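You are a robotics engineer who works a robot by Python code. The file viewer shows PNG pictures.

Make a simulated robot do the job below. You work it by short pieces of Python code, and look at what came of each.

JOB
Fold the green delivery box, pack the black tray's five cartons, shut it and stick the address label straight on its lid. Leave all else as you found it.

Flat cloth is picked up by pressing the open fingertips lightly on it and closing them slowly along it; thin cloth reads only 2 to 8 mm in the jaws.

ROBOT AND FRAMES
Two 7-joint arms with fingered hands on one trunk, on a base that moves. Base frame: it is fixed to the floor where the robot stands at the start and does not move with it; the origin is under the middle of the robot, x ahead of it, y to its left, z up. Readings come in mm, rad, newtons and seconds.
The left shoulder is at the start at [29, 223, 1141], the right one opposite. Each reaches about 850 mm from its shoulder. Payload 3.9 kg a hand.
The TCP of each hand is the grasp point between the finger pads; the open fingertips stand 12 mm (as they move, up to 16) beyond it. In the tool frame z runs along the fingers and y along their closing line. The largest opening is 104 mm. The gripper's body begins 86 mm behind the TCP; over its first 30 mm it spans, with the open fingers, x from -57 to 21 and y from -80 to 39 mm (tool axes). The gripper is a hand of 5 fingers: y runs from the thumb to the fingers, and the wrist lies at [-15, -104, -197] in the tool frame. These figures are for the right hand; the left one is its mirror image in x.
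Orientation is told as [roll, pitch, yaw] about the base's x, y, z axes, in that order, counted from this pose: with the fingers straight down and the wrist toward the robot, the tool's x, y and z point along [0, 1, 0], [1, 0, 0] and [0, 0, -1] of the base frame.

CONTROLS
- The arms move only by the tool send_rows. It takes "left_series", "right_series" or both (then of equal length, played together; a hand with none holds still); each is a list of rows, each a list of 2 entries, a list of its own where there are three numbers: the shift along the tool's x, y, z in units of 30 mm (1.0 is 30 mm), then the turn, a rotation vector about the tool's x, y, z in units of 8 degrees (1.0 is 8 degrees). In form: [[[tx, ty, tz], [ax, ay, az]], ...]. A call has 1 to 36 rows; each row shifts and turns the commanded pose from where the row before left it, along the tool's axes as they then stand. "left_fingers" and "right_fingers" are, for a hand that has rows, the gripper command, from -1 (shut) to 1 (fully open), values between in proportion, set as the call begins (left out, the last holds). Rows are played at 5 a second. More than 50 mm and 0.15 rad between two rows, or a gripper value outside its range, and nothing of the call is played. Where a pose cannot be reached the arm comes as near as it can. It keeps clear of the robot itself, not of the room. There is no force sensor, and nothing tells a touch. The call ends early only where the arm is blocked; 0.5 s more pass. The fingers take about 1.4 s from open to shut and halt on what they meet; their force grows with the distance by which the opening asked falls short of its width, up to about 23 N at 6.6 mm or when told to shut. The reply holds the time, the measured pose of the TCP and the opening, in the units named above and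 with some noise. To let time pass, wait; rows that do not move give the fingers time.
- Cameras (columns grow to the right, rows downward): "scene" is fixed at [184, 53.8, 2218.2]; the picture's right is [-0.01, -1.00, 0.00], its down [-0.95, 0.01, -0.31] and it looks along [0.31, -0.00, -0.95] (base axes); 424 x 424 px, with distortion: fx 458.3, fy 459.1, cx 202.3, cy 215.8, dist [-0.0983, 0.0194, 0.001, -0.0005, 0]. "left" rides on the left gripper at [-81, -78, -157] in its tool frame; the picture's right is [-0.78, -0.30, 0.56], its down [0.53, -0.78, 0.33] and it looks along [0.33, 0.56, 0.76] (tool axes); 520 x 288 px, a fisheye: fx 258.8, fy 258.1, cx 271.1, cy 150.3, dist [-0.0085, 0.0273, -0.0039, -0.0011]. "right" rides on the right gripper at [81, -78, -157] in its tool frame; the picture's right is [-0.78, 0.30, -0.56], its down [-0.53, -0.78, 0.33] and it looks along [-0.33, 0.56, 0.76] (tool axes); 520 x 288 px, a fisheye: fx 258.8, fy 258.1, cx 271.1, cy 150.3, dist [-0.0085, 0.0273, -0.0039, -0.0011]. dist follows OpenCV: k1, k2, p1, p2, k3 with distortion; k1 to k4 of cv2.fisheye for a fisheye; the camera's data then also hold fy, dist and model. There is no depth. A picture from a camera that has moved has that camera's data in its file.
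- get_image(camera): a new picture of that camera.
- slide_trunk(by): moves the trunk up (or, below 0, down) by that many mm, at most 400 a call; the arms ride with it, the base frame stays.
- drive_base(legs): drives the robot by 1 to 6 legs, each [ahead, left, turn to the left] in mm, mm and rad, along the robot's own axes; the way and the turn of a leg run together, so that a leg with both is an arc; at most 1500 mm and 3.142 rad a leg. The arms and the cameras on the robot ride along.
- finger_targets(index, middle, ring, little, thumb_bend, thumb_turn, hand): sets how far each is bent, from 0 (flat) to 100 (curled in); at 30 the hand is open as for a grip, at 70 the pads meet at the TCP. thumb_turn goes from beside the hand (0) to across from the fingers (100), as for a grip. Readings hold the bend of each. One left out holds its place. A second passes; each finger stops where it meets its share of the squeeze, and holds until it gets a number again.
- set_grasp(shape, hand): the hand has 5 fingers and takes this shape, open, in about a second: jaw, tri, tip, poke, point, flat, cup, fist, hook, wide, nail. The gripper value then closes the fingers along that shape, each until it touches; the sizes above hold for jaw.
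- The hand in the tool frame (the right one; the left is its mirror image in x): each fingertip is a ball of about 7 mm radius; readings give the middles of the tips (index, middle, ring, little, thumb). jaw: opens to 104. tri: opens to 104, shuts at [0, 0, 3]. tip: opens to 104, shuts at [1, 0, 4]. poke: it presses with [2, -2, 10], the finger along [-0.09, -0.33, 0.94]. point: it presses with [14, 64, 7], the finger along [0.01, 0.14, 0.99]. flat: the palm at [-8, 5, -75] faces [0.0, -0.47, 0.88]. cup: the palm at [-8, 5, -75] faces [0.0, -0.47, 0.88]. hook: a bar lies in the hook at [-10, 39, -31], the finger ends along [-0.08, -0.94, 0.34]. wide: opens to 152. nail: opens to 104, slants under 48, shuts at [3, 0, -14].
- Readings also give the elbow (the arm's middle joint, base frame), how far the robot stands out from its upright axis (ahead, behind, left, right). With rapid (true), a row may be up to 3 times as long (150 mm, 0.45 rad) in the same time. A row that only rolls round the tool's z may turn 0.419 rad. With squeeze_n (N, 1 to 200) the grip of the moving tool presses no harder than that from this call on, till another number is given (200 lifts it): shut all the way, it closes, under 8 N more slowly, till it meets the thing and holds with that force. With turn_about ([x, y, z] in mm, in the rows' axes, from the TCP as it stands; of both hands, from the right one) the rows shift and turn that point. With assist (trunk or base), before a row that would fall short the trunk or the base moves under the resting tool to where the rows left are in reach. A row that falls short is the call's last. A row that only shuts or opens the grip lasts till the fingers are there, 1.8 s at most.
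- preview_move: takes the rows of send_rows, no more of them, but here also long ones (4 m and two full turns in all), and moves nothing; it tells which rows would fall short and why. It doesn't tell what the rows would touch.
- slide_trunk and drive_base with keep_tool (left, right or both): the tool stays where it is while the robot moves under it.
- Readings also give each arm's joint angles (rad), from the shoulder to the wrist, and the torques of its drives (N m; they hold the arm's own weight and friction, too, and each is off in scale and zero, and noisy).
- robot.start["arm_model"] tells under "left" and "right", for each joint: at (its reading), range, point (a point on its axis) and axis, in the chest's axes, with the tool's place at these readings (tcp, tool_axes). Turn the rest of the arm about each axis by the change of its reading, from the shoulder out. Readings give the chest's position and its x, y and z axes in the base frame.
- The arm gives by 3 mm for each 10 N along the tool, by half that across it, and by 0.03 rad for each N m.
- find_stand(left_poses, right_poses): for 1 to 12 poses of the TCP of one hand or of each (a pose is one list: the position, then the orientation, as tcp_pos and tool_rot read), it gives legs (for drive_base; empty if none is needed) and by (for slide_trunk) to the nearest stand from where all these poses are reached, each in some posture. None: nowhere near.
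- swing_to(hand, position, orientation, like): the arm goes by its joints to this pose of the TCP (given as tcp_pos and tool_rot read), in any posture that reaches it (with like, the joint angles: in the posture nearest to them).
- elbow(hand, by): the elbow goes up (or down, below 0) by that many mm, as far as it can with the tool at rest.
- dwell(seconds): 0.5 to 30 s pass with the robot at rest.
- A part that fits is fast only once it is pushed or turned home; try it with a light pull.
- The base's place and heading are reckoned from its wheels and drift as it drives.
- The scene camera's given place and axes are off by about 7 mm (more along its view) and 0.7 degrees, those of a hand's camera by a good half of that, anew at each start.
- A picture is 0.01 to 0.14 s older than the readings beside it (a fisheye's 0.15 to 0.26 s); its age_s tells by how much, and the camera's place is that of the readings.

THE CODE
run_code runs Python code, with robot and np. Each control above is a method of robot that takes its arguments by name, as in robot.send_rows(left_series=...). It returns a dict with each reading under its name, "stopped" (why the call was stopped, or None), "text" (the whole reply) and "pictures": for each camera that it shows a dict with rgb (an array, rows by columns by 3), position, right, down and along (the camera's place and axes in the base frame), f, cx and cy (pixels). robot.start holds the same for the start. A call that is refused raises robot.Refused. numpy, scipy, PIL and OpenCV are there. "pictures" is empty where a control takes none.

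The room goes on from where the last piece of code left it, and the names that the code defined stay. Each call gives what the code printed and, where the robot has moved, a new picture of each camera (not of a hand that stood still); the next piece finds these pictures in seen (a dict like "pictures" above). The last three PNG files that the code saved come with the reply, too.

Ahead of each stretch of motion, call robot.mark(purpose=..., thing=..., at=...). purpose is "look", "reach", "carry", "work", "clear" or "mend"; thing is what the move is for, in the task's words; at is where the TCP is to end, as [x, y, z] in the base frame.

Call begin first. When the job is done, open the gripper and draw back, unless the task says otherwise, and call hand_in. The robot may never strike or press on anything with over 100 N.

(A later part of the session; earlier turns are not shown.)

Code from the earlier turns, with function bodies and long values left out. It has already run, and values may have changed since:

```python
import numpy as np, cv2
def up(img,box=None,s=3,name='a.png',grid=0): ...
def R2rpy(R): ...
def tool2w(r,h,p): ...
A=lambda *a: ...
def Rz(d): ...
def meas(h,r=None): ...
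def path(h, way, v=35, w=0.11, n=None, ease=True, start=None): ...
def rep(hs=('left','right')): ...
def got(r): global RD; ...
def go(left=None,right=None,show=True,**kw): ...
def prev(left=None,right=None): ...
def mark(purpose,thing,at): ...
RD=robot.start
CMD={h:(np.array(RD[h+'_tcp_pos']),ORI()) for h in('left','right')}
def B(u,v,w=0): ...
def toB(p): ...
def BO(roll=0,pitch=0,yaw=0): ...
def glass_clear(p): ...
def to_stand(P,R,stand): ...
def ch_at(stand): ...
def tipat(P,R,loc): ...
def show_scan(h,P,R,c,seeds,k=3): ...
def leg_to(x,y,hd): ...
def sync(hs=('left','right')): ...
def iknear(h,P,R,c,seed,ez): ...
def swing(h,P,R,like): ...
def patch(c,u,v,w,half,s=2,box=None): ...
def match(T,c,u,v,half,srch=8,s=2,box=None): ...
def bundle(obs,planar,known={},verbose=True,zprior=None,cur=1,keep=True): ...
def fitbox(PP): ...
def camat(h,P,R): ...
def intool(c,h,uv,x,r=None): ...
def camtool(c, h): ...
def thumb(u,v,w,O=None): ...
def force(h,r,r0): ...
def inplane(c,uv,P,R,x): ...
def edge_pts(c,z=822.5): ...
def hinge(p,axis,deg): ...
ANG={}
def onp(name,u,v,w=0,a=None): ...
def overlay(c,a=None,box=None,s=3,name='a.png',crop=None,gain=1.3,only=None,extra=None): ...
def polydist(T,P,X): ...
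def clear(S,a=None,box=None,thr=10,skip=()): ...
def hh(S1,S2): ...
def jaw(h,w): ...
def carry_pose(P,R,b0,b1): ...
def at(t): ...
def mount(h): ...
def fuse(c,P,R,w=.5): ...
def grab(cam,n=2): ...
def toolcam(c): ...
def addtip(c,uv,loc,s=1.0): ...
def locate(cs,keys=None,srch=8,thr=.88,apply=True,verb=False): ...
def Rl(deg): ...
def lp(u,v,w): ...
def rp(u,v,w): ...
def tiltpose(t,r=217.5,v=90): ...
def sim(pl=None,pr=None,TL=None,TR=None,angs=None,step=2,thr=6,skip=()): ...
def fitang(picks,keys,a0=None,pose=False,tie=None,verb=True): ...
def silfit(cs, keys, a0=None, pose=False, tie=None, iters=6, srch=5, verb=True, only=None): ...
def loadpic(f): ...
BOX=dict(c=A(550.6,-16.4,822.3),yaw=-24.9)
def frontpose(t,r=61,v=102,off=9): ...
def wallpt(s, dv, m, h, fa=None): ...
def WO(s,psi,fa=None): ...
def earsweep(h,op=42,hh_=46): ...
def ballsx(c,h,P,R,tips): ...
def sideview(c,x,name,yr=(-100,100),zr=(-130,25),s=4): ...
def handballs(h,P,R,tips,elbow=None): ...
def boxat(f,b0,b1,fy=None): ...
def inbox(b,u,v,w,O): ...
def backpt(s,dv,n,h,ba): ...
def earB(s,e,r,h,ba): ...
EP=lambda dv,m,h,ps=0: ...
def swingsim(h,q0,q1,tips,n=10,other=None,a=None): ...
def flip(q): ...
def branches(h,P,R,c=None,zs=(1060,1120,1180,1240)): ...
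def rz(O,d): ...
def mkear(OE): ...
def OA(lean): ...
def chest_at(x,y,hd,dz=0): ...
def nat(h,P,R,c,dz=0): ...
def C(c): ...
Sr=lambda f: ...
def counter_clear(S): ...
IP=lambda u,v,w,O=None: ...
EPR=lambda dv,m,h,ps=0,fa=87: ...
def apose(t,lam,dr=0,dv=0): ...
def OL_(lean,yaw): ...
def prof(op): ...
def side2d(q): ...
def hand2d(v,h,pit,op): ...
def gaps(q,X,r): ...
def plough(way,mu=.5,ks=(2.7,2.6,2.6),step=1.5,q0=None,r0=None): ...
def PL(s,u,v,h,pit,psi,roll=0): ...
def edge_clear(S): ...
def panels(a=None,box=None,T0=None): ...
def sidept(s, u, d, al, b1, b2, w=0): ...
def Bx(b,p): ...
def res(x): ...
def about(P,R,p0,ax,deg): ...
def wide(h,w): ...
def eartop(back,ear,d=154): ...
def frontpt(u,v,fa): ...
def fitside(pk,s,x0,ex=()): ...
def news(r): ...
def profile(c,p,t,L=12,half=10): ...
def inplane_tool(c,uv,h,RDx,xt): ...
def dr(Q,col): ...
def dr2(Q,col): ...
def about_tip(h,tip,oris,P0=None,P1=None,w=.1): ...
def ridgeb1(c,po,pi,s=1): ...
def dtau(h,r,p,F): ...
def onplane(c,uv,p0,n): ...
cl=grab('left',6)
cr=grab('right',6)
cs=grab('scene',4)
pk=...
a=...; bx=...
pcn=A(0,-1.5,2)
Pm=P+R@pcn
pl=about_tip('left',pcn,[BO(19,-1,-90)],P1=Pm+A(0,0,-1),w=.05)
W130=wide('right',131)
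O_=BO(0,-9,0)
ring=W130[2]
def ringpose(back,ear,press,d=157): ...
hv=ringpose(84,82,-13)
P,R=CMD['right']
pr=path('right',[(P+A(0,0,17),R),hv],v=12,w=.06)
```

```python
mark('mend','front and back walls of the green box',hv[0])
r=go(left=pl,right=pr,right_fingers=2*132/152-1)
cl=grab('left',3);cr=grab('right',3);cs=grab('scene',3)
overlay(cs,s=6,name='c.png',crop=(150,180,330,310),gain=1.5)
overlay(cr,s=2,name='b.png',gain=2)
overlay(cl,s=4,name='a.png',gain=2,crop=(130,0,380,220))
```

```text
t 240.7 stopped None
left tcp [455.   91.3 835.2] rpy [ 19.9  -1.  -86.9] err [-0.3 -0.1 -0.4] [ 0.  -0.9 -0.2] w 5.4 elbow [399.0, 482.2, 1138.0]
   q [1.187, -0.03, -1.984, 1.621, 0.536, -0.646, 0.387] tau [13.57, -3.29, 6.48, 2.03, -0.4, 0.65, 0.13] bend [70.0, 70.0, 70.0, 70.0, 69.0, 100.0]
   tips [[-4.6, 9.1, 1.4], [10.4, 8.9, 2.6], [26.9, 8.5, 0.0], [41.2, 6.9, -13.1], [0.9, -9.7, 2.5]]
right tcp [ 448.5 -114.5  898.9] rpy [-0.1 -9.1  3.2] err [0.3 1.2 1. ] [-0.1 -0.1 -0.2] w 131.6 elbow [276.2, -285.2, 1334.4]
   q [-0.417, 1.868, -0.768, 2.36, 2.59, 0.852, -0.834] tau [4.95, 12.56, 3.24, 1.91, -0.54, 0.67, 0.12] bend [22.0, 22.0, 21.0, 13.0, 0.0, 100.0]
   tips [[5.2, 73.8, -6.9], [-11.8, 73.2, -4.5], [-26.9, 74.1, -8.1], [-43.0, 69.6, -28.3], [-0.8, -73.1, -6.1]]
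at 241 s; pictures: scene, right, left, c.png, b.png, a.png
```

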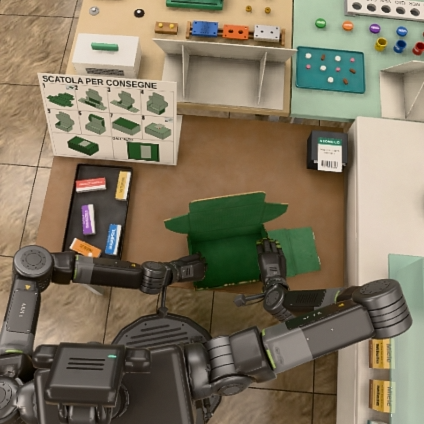

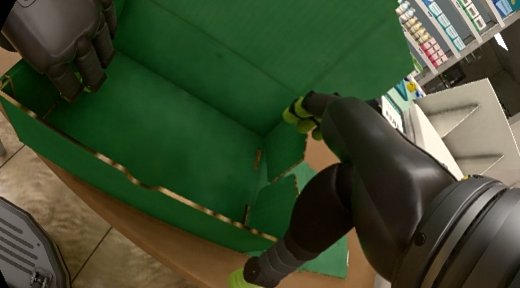

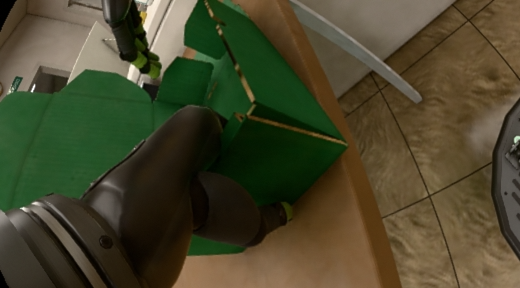

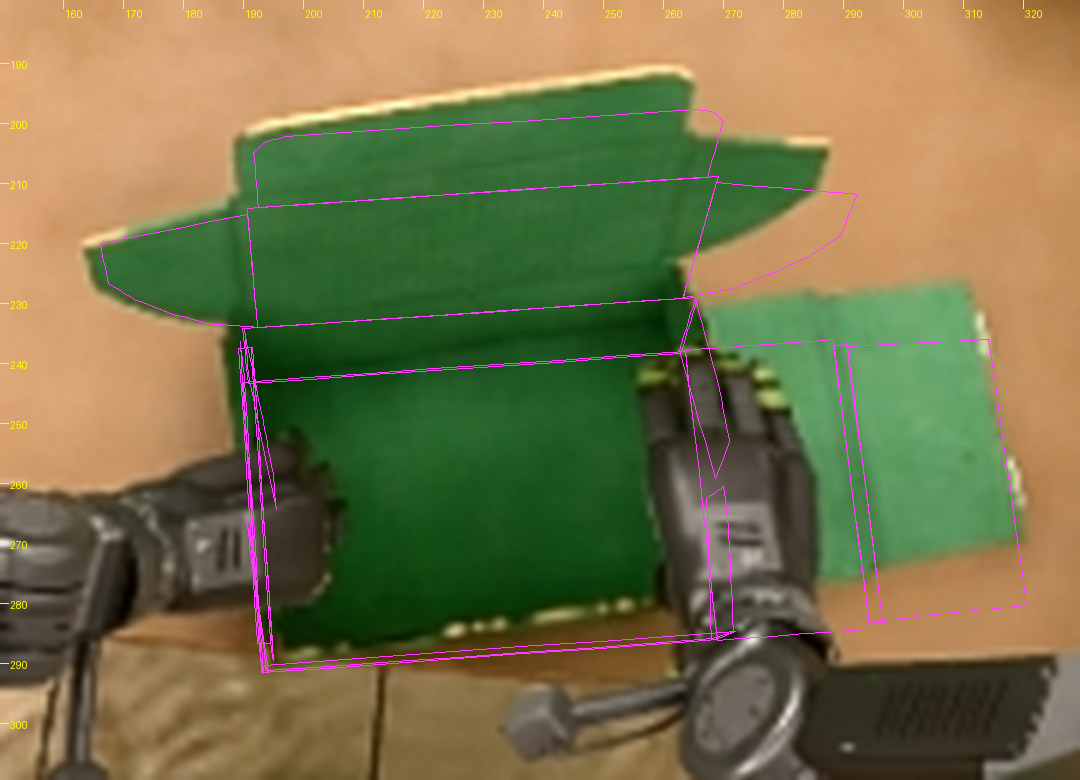

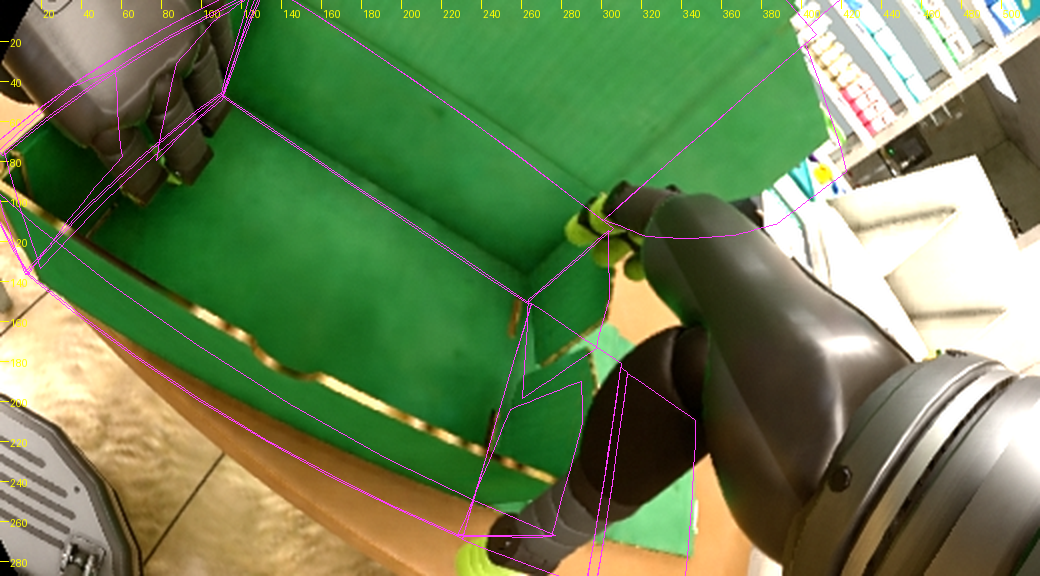

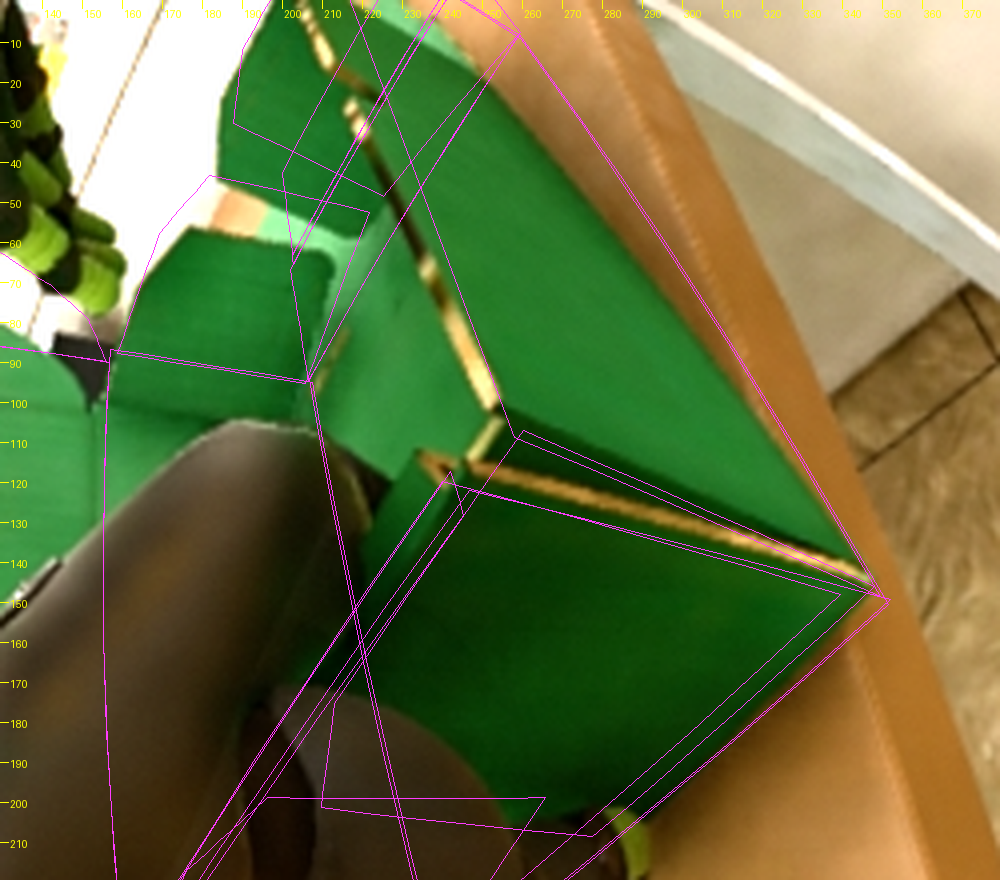

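```python
pk=[(cl,(347.5,145),'base',-76.5,117),(cl,(253.5,100),'front',-154,114.5),(cl,(246,115.5),'outL',-77,196),(cl,(176.5,56),'earBR',137,-187),(cl,(183.5,45),'earFR',-138,-187),(cl,(152,100),'lid',155,-107),(cl,(213,63),'earBR',79,-187),
(cr,(20.5,140.5),'base',-76.5,117),(cr,(269,182),'earBR',79,-187),(cr,(303,160),'earBR',137,-187),(cr,(263,138),'base',76.5,-114.5),(cr,(345,277.5),'inR',-71,-279),(cr,(296,174),'earFR',-138,-187),(cr,(259,185),'earFR',-79,-187),
(cs,(188,212.5),'lid',302,107),(cs,(264,201.5),'lid',302,-107),(cs,(163,220.5),'flapL',271,176),(cs,(288,203),'flapR',271,-176),(cs,(188.5,234),'back',155,114.5),(cs,(262.5,223),'back',155,-114.5),(cs,(310.5,226.5),'inR',71,-279),(cs,(320,269.5),'inR',-71,-279)]
a,bx=fitang(pk,['front','back','lid','earBR','earFR','outL','tipL'],dict(front=84,back=84,lid=0,outL=89,tipL=.1,earBR=80),pose=True)
print(bx)
overlay(cr,a,bx,s=5,name='b.png',gain=2,crop=(200,80,380,288))
overlay(cl,a,bx,s=4,name='a.png',gain=2,crop=(130,0,380,220))
```

```text
{'front': 83.6, 'back': 84.6, 'lid': -2.5, 'earBR': 77.1, 'earFR': 86.3, 'outL': 88.1, 'tipL': 0.0} [10.5  0.   4.9] res [-1.4 -1.8 -0.8 -0.7 -1.8  0.8 -0.2 -0.9 -2.1 -1.5  0.9  3.1  1.7  0.4
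 -3.  -1.2 -0.5  2.6  0.4 -0.8 -0.3 -1.5  0.7  0.4 -1.5 -1.9  0.4  3.3
 -0.6  0.2  0.8 -0.4  0.3  0.5 -0.2 -0.4 -0.8  0.6  0.1  0.1  0.1 -0.5
  0.7 -0.3]
{'c': array([482.84686399, -21.04816751, 822.3       ]), 'yaw': np.float64(8.264720532509607)}
at 241 s; pictures: b.png, a.png
```

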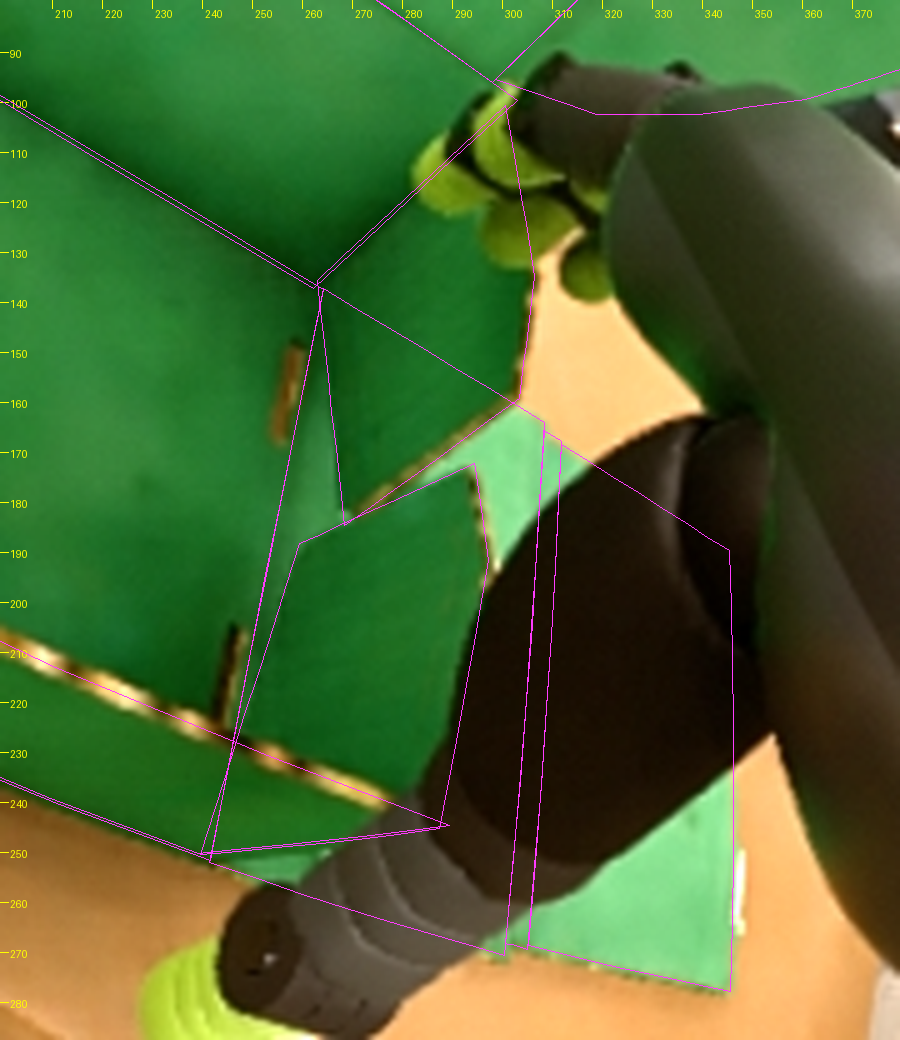

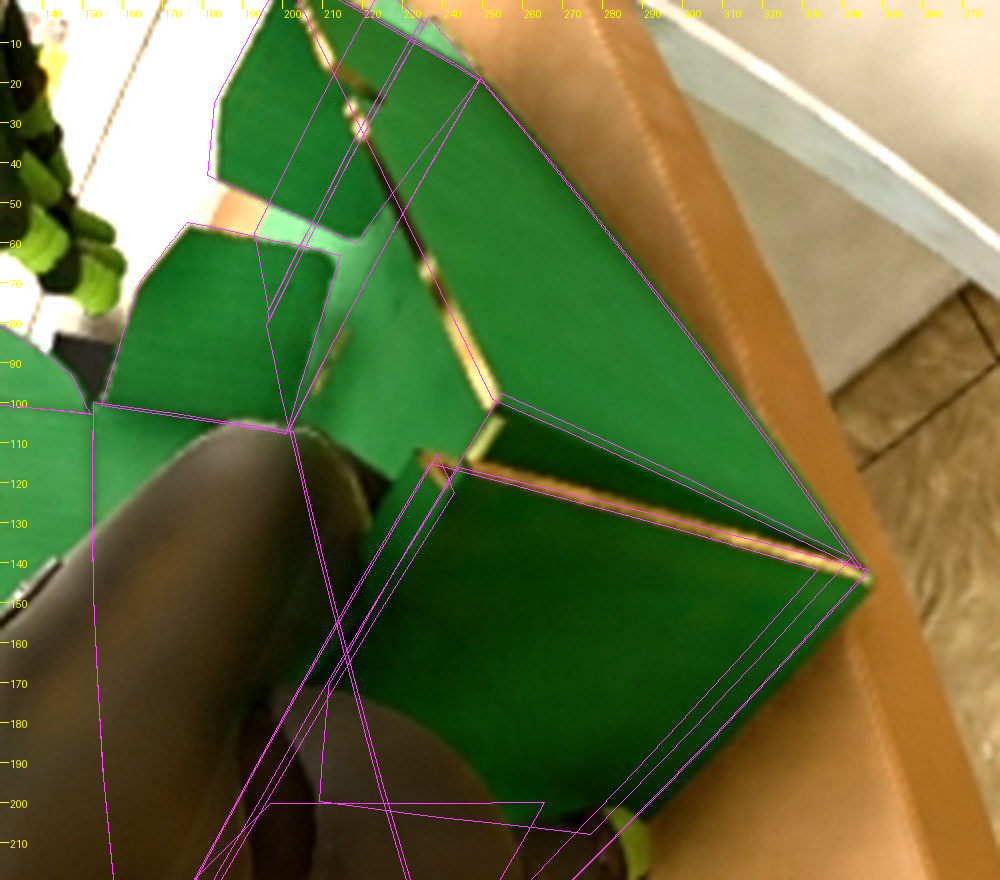

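```python
BOX.update(c=bx['c'].copy(),yaw=bx['yaw']);ANG.update(front=83.6,back=84.6,lid=-2.5,earBR=77,earFR=86.3,outL=89,rollL=180)
TR=np.array(RD['right_fingertips']);ring=TR[2];O_=BO(0,-9,-1)
pr=path('right',[ringpose(84.6,77,-8),ringpose(84.6,77,1)],v=10,n=4)+[ringpose(85.5,80,4)]
for p_,R_ in pr: print(toB(p_).round(1),clear(handballs('right',p_,R_,TR),thr=6))
r=prev(right=pr)
mark('mend','front and back walls of the green box',pr[-1][0])
r=go(left=[CMD['left']],right=pr,squeeze_n=11)
print([toB(tool2w(RD,'right',t)).round(1).tolist() for t in RD['right_fingertips']])
P,R=CMD['right'];d_=B(1,0,0)-B(0,0,0);dv=B(0,1,0)-B(0,0,0)
pr=[(P+(d_*1.5+dv*3+A(0,0,-1))*f,R) for f in (.5,1,1,1)]
r=go(right=pr,right_fingers=2*106/152-1,squeeze_n=20)
print([toB(tool2w(RD,'right',t)).round(1).tolist() for t in RD['right_fingertips']])
cl=grab('left',4);cr=grab('right',4);cs=grab('scene',3)
a=dict(front=89,back=89,earBR=86)
overlay(cr,a,s=2,name='b.png',gain=2)
overlay(cl,a,s=4,name='a.png',gain=2,crop=(130,0,380,220))
up(np.clip(cl['rgb']*3.,0,255).astype(np.uint8),box=(190,85,280,165),s=12,name='c.png',grid=5)
```

```text
[-39.2 -92.1  75. ] 
[-31.2 -95.2  72.6] front/thumb:4
[-29.4 -95.9  68.3] front/thumb:0 earBR/ringT:5
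[-29.4 -95.9  61.2] front/thumb:-2 earBR/ringT:-2
[-31.  -93.7  57.7] earBR/ringT:-5 front/thumb:-3 earBR/ring2:3
5 rows: every row is in reach
right fingertips at the last pose, as now bent (base frame): [[535.0, -102.0, 898.0], [537.0, -119.0, 896.0], [540.0, -135.0, 900.0], [534.0, -152.0, 919.0], [392.0, -126.0, 875.0]]
t 242.2 stopped None
left tcp [455.2  91.4 835.4] rpy [ 19.8  -1.1 -86.7] err [-0.1 -0.  -0.2] [-0.1 -0.8 -0. ] w 5.7 elbow [399.0, 482.2, 1138.0]
   q [1.187, -0.03, -1.983, 1.621, 0.536, -0.646, 0.389] tau [14.15, -3.55, 5.33, 2.68, -0.09, 0.55, 0.07] bend [70.0, 69.0, 70.0, 70.0, 69.0, 100.0]
   tips [[-5.6, 9.3, 1.9], [10.8, 9.3, 4.6], [26.9, 8.5, 0.0], [41.2, 6.9, -13.1], [0.9, -9.7, 2.5]]
right tcp [ 465.7 -117.6  882. ] rpy [-0.1 -9.5  7.2] err [0.1 0.7 2. ] [ 0.  -0.5 -0.1] w 131.6 elbow [272.8, -296.1, 1318.1]
   q [-0.435, 1.808, -0.71, 2.258, 2.552, 0.737, -0.869] tau [3.91, 11.34, 2.95, 1.35, -0.33, 0.27, 0.14] bend [22.0, 22.0, 19.0, 13.0, 0.0, 100.0]
   tips [[5.2, 73.8, -6.9], [-11.8, 73.2, -4.5], [-27.4, 75.0, -8.8], [-43.0, 69.6, -28.3], [-0.8, -73.1, -6.1]]
[[40.9, -89.3, 78.6], [40.4, -106.3, 76.2], [41.1, -121.9, 80.7], [32.3, -137.3, 99.1], [-104.0, -92.5, 53.7]]
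t 243.6 stopped None
right tcp [ 467.7 -113.6  885.4] rpy [ -0.6 -10.8   7.4] err [1.  1.5 6.4] [-0.4 -1.9  0.1] w 104.6 elbow [271.1, -295.0, 1313.2]
   q [-0.436, 1.794, -0.7, 2.267, 2.55, 0.764, -0.894] tau [1.95, 10.36, 1.06, 0.84, 0.64, -1.02, 0.23] bend [34.0, 34.0, 28.0, 36.0, 38.0, 97.0]
   tips [[6.0, 51.3, 5.2], [-11.1, 54.4, 4.9], [-27.7, 62.5, -3.3], [-43.0, 51.3, -15.7], [-0.4, -59.2, 1.1]]
[[23.2, -84.2, 67.6], [25.9, -101.3, 68.6], [32.0, -117.9, 78.4], [18.4, -132.9, 88.6], [-86.2, -89.0, 50.9]]
at 244 s; pictures: scene, right, b.png, a.png, c.png
```

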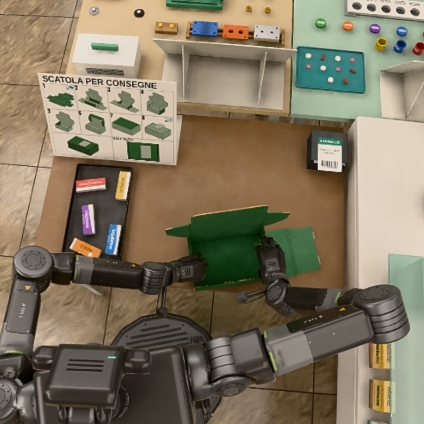

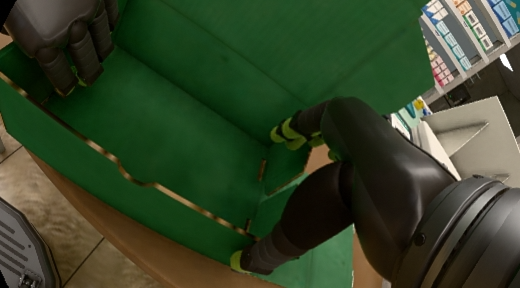

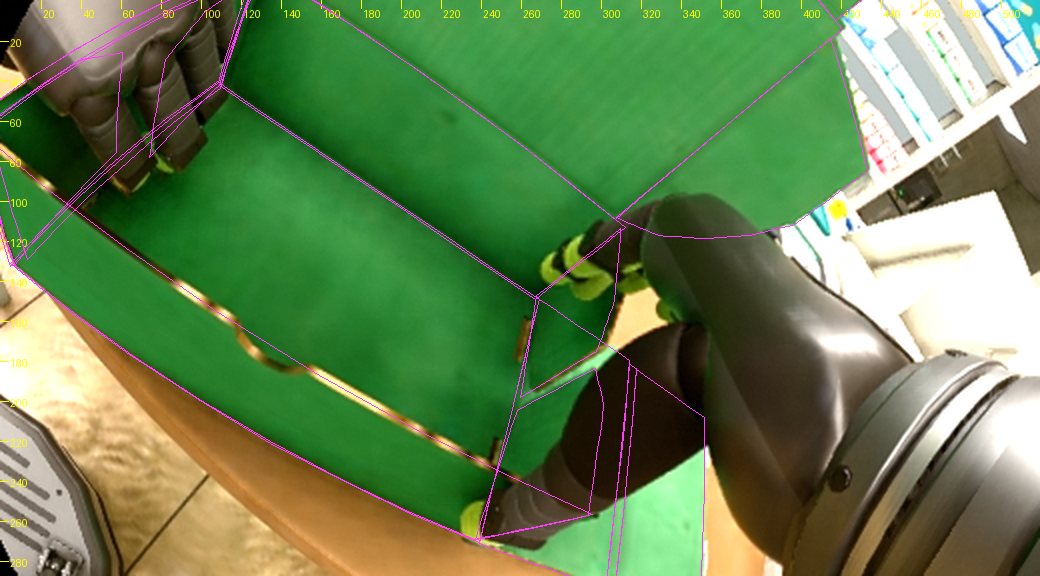

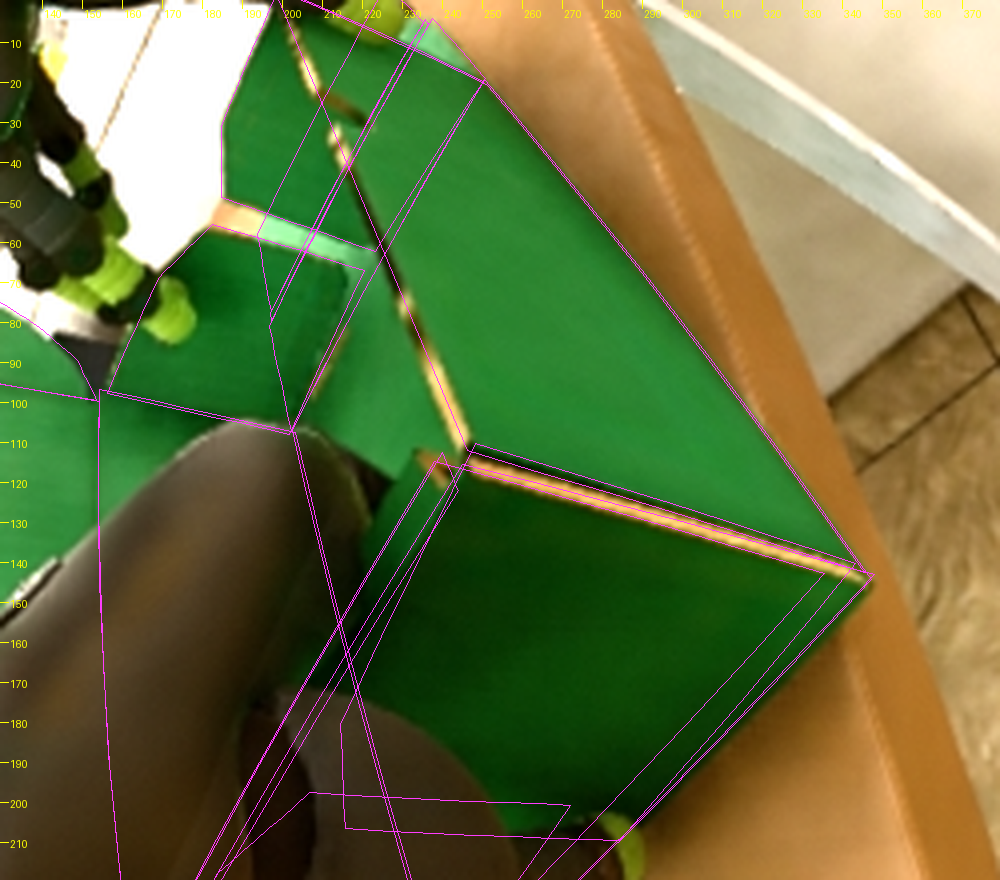

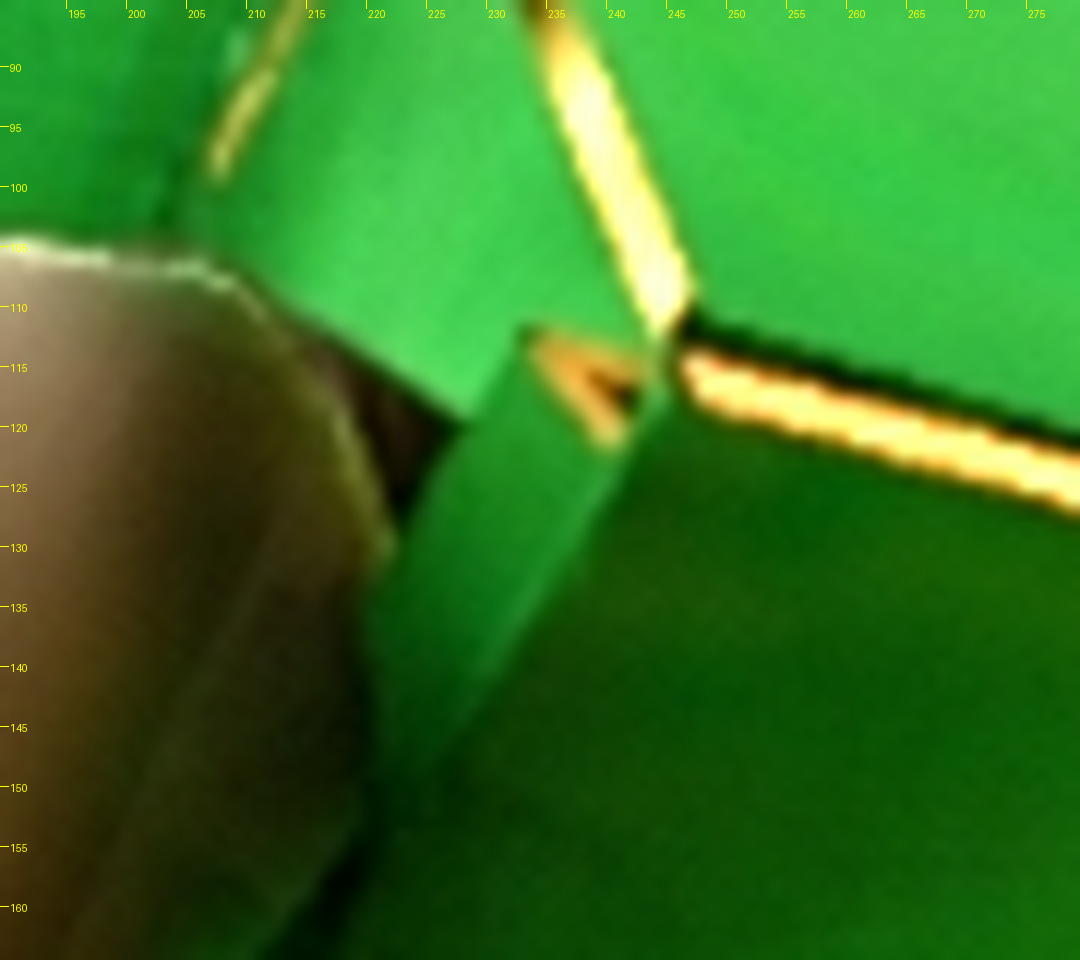

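```python
ANG.update(front=89.5,back=89.5,earBR=86)
print(ridgeb1(cl,(240,120.5),(235,114)))
RDa=dict(RD)
P,R=CMD['left'];pcn=A(0,0,2);Pm=P+R@pcn;vax=B(0,1,0)-B(0,0,0);uax=B(1,0,0)-B(0,0,0)
pl=[]
for f in (.25,.5,.75,1,1):
    p_,R_=about(P,R,Pm,vax,-12.5*f);pl.append((p_+A(0,0,-20)*f+vax*4*f,R_))
print(np.degrees(R2rpy(pl[-1][1])).round(1))
r=prev(left=pl)
mark('work','top of the left inner wall',pl[-1][0])
r=go(left=pl,squeeze_n=14);news(r)
print([toB(tool2w(RD,'left',t)).round(1).tolist() for t in RD['left_fingertips']],force('left',RD,RDa))
cl=grab('left',6);cr=grab('right',6)
up(np.clip(cr['rgb']*2.8,0,255).astype(np.uint8),box=(0,45,100,125),s=10,name='a.png',grid=5)
up(np.clip(cl['rgb']*3.,0,255).astype(np.uint8),box=(175,90,265,170),s=12,name='b.png',grid=5)
```

```text
(70, np.float64(4.6))
[ 31.5   0.1 -86.8]
5 rows: every row is in reach
left fingertips at the last pose, as now bent (base frame): [[454.0, 86.0, 810.0], [468.0, 87.0, 817.0], [479.0, 89.0, 829.0], [485.0, 89.0, 848.0], [459.0, 106.0, 813.0]]
t 244.9 stopped None
left tcp [454.8  88.5 834.7] rpy [ 29.5  -0.9 -86.3] err [ 0.4 -6.8 19.3] [-1.1  1.9  0.5] w 7.4 elbow [385.2, 477.1, 1109.6]
   q [1.091, -0.026, -1.963, 1.662, 0.258, -0.787, 0.436] tau [-0.6, 2.91, -11.62, -1.55, 3.18, -1.05, -0.64] bend [71.0, 70.0, 70.0, 70.0, 68.0, 100.0]
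   tips [[-6.5, 7.5, 0.5], [10.7, 7.8, 3.2], [26.7, 7.2, 0.7], [41.2, 6.9, -13.1], [1.0, -11.9, 3.0]]
NEW {"left joints allow a turn about the tool's z of": [0.698, -1.396]}
[[-18.0, 105.3, 8.9], [-1.8, 103.8, 15.0], [11.0, 103.6, 25.0], [16.8, 103.7, 44.2], [-8.7, 124.1, 10.1]] [ -2.3  -0.2 -39.6]
at 245 s; pictures: scene, right, left, a.png, b.png
```

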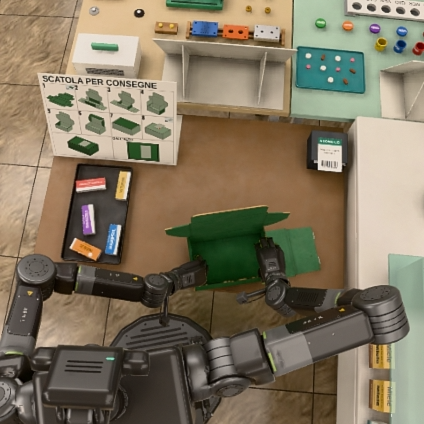

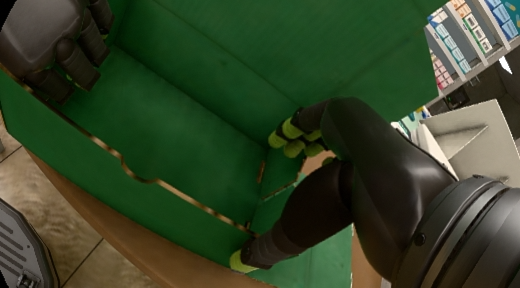

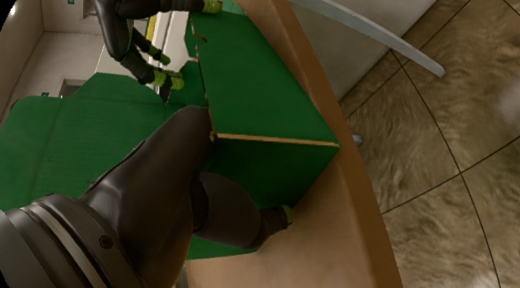

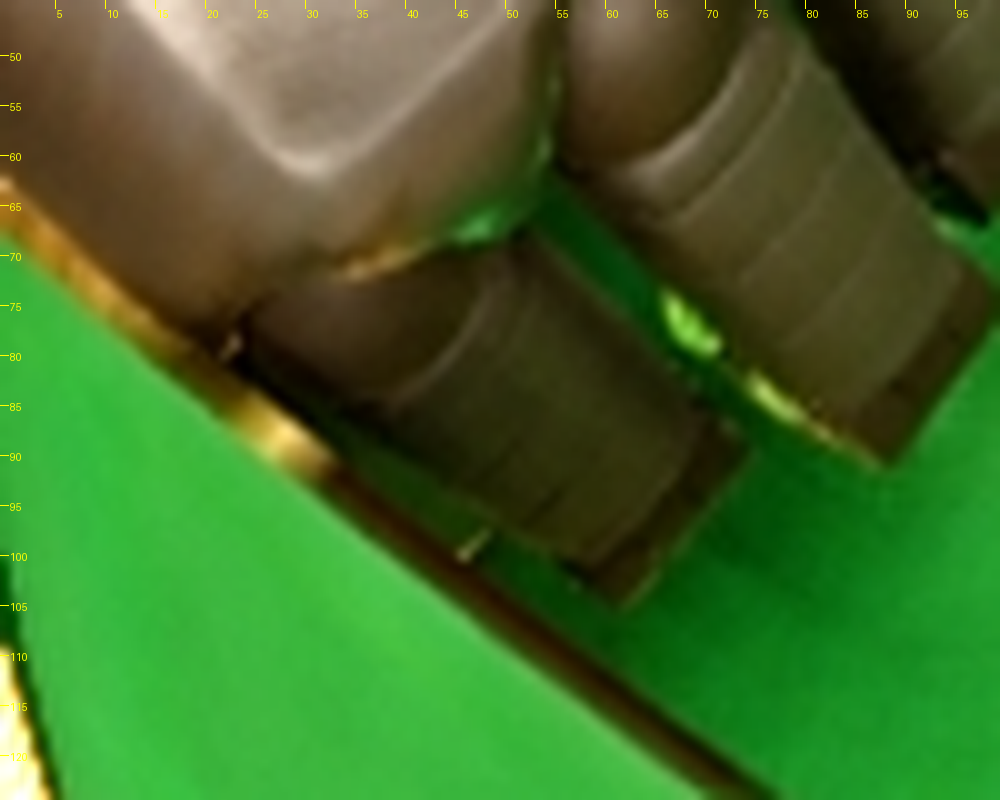

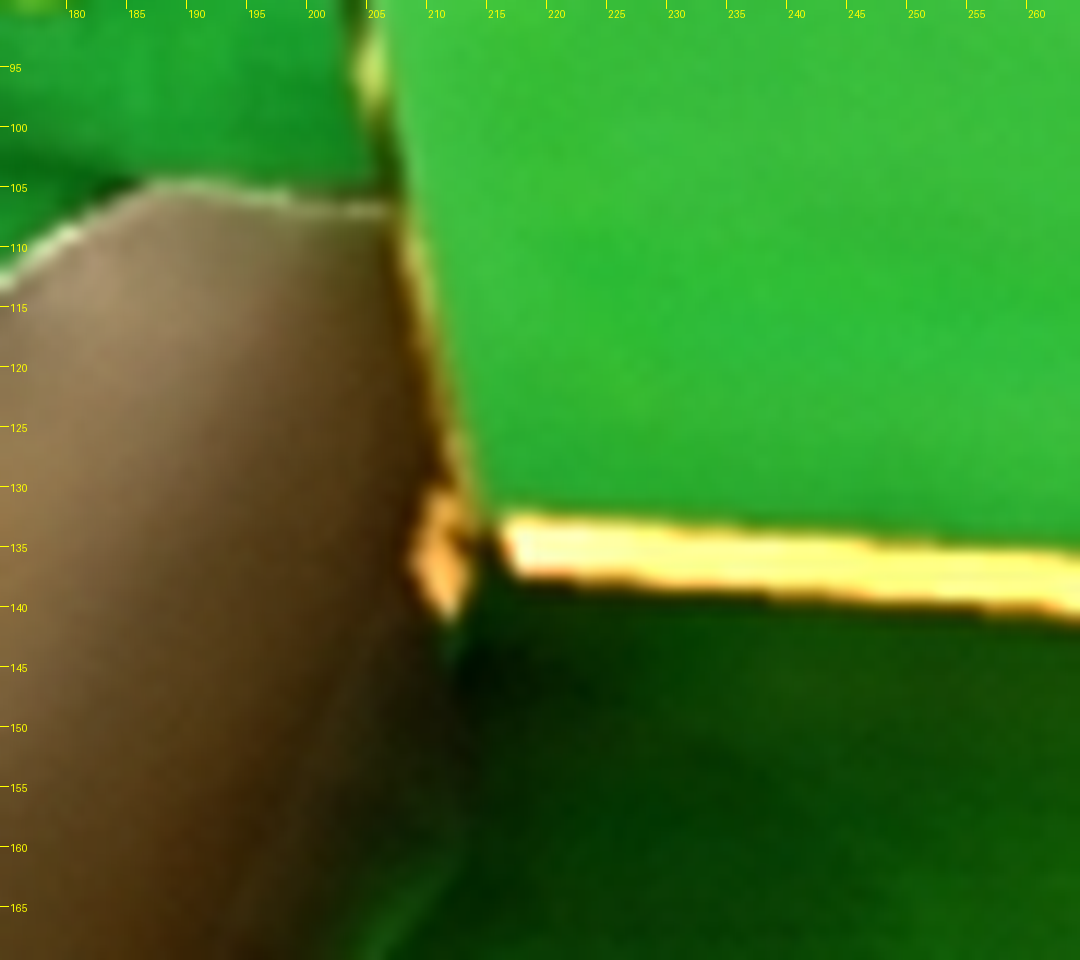

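```python
Pm_,Rm_=meas('left');pw=Pm_+Rm_@pcn
P,R=CMD['left'];Pc=P+R@pcn
pl=[]
for f in (.33,.67,1):
    p_,R_=about(P,R,Pc,vax,12.5*f);pl.append((p_+(pw+A(0,1,0)-Pc)*f,R_))
mark('clear','top of the left inner wall',pl[-1][0])
r=go(left=pl);news(r)
print([toB(tool2w(RD,'left',t)).round(1).tolist() for t in RD['left_fingertips']],force('left',RD,RDa))
cl=grab('left',6);cr=grab('right',6)
up(np.clip(cr['rgb']*2.8,0,255).astype(np.uint8),box=(0,45,100,125),s=10,name='a.png',grid=5)
up(np.clip(cl['rgb']*3.,0,255).astype(np.uint8),box=(190,85,280,165),s=12,name='b.png',grid=5)
```

```text
t 246.0 stopped None
left tcp [457.1  90.7 836.4] rpy [ 20.   -1.1 -86.5] err [2.  1.2 1.6] [-0.1 -1.   0.2] w 7.0 elbow [391.9, 483.8, 1122.9]
   q [1.14, -0.017, -1.932, 1.616, 0.539, -0.681, 0.323] tau [11.65, -4.13, 5.18, 3.18, -0.28, 1.11, 0.03] bend [70.0, 70.0, 70.0, 70.0, 68.0, 100.0]
   tips [[-6.2, 8.7, 1.5], [10.7, 7.8, 3.2], [27.5, 7.4, 0.2], [41.2, 6.9, -13.1], [1.3, -11.3, 2.8]]
NEW {"left joints allow a turn about the tool's z of": [0.349, -1.396]}
[[-15.4, 106.0, 10.7], [1.1, 105.6, 14.9], [15.8, 105.0, 23.5], [24.2, 105.1, 40.6], [-6.3, 125.3, 11.7]] [-0.3 -6.9 -6.8]
at 246 s; pictures: scene, left, a.png, b.png
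```

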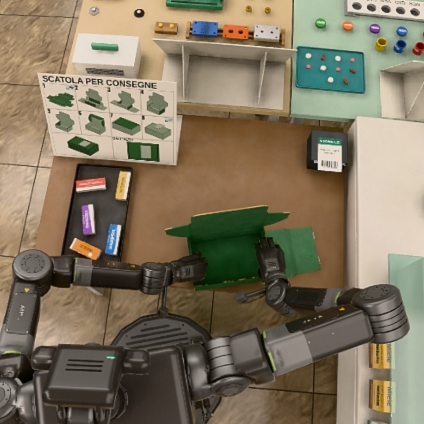

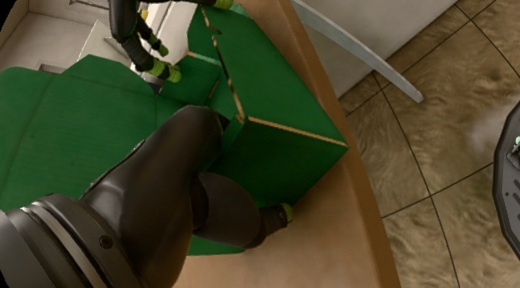

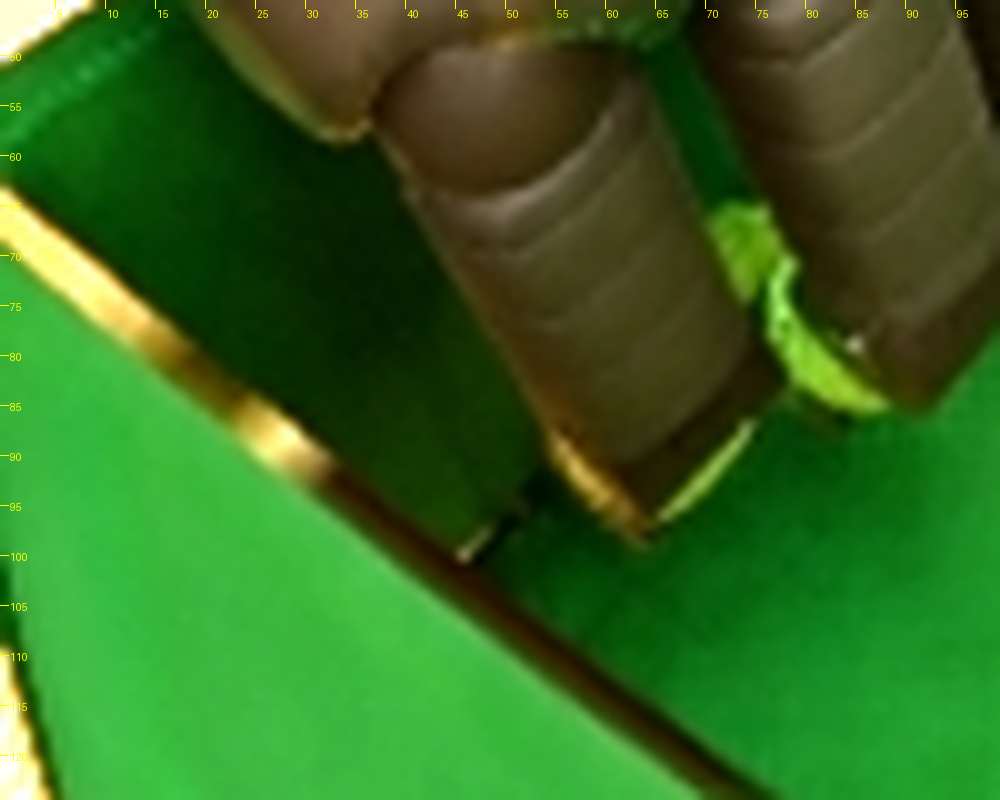

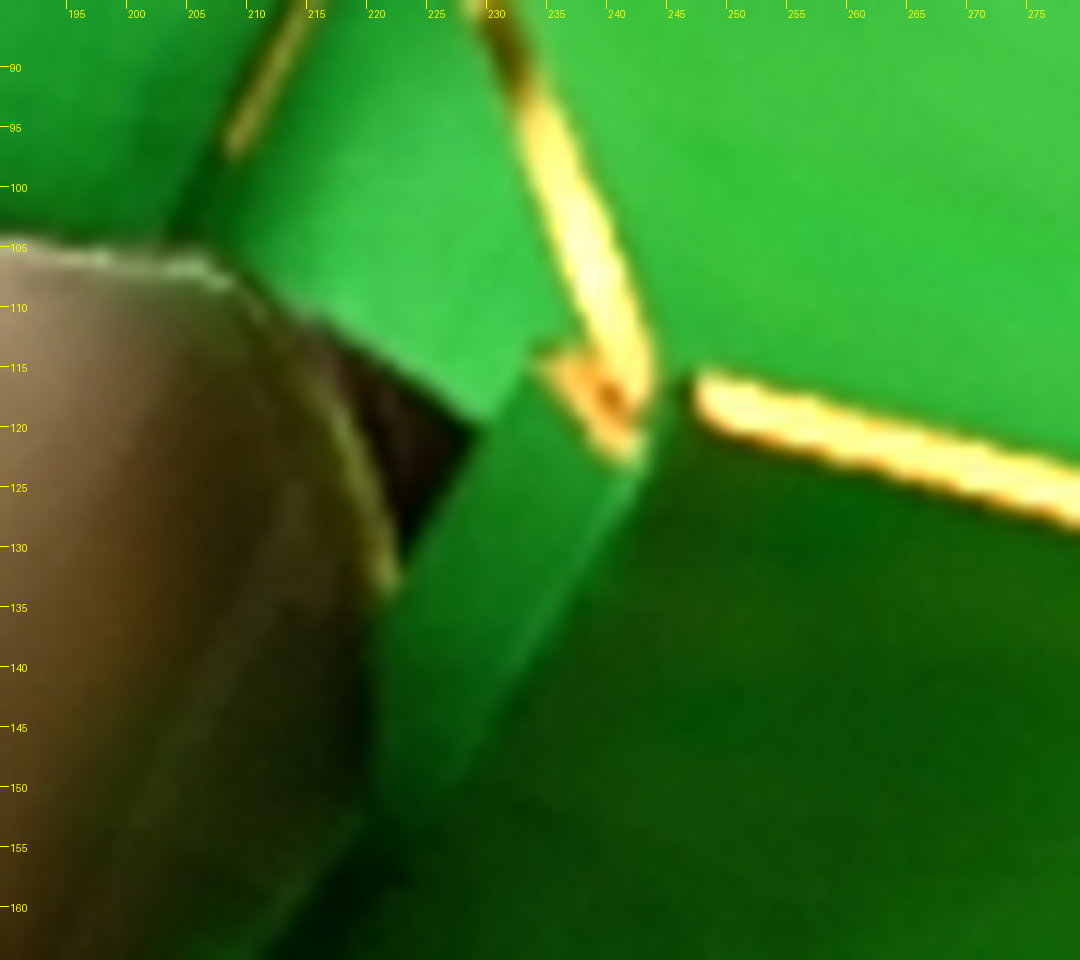

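```python
print(ridgeb1(cl,(241,121.5),(236,115)))
cr_prev=cr
mark('clear','left inner wall of the green box',CMD['left'][0])
r=robot.finger_targets(hand='left',index=63,middle=63,ring=63,little=60);got(r);rep(('left',));news(r)
cl=grab('left',6);cr=grab('right',6)
up(np.clip(cr['rgb']*2.8,0,255).astype(np.uint8),box=(0,25,140,125),s=8,name='a.png',grid=5)
up(np.clip(cl['rgb']*3.,0,255).astype(np.uint8),box=(190,85,280,165),s=12,name='b.png',grid=5)
```

```text
(70, np.float64(4.6))
t 246.9 stopped None
left tcp [456.1  90.2 834.9] rpy [ 19.8  -1.1 -86.4] err [1.  0.7 0.1] [-0.1 -0.8  0.3] w 15.1 elbow [389.9, 482.3, 1120.5]
   q [1.138, -0.017, -1.934, 1.616, 0.539, -0.679, 0.323] tau [13.15, -3.49, 5.84, 2.95, -0.18, 0.84, 0.05] bend [65.0, 63.0, 64.0, 63.0, 68.0, 100.0]
   tips [[-6.0, 16.3, 2.2], [10.3, 17.0, 2.5], [26.1, 16.4, -0.5], [41.3, 19.0, -11.7], [2.1, -13.6, 3.9]]
at 247 s; pictures: scene, left, a.png, b.png
```

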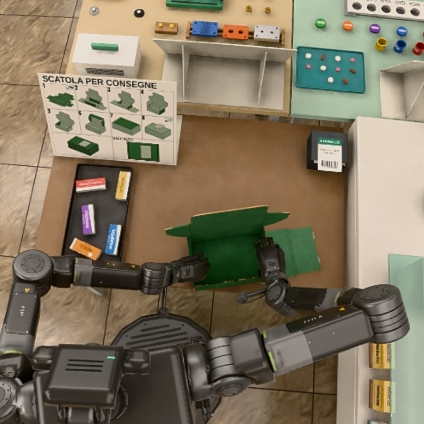

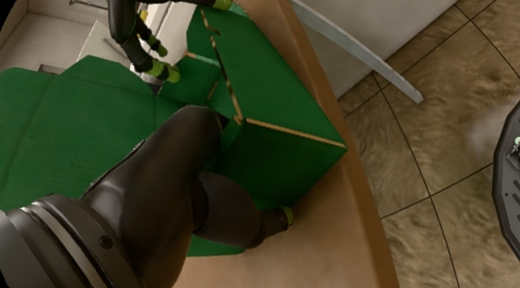

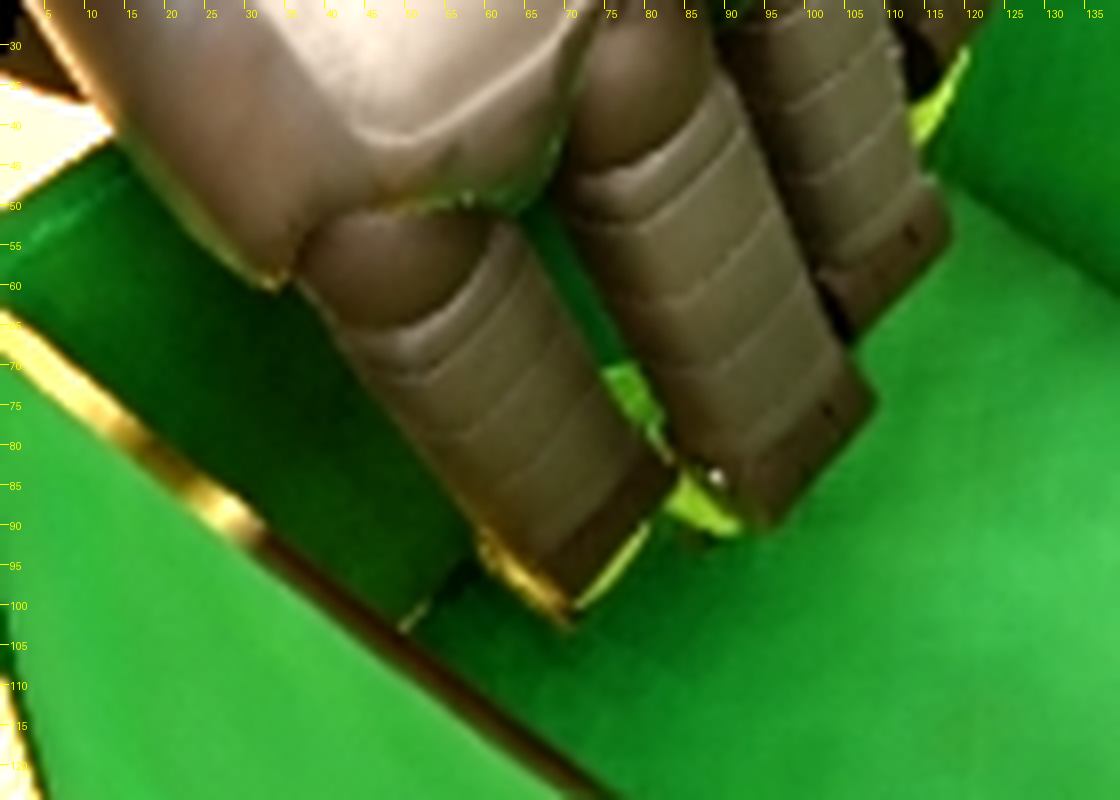

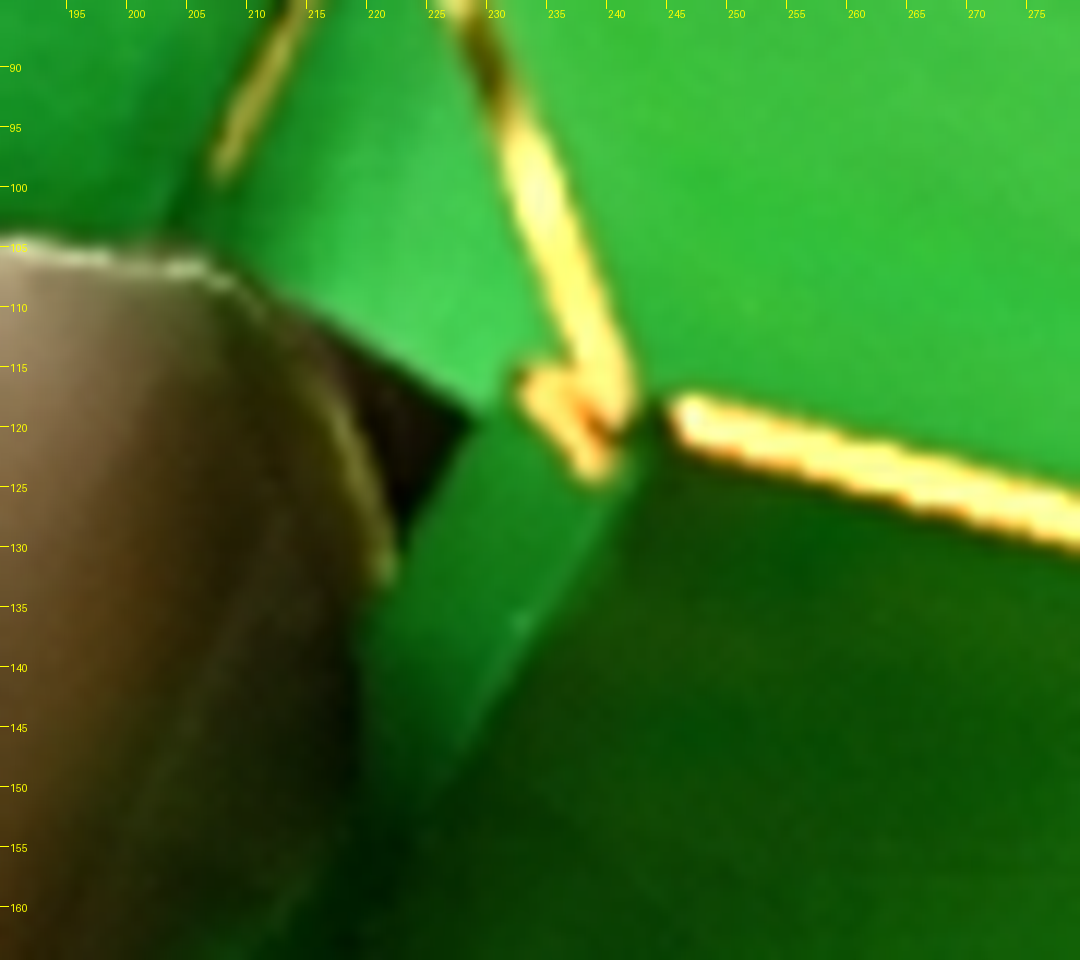

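```python
cr_prev,cl_prev=cr,cl
r=robot.finger_targets(hand='left',index=50,middle=50,ring=50,little=48);got(r);rep(('left',));news(r)
cl=grab('left',8);cr=grab('right',8)
up(np.clip(cr['rgb']*2.8,0,255).astype(np.uint8),box=(0,25,140,135),s=8,name='a.png',grid=5)
up(np.clip(cl['rgb']*3.,0,255).astype(np.uint8),box=(190,85,280,165),s=12,name='b.png',grid=5)
up(np.clip(cr['rgb']*2.5,0,255).astype(np.uint8),box=(225,140,305,240),s=10,name='c.png',grid=5)
```

```text
t 248.9 stopped None
left tcp [456.5  90.7 834.1] rpy [ 19.8  -1.1 -86.4] err [ 1.4  1.2 -0.7] [-0.1 -0.8  0.3] w 33.3 elbow [389.9, 482.3, 1120.5]
   q [1.136, -0.017, -1.934, 1.609, 0.541, -0.672, 0.319] tau [13.07, -2.97, 6.08, 3.18, -0.47, 0.61, -0.01] bend [51.0, 50.0, 50.0, 49.0, 68.0, 100.0]
   tips [[-4.5, 34.2, 1.0], [11.0, 33.1, 4.1], [27.0, 34.0, -0.3], [42.3, 38.2, -11.5], [0.7, -13.4, 4.2]]
at 249 s; pictures: scene, left, a.png, b.png, c.png
```

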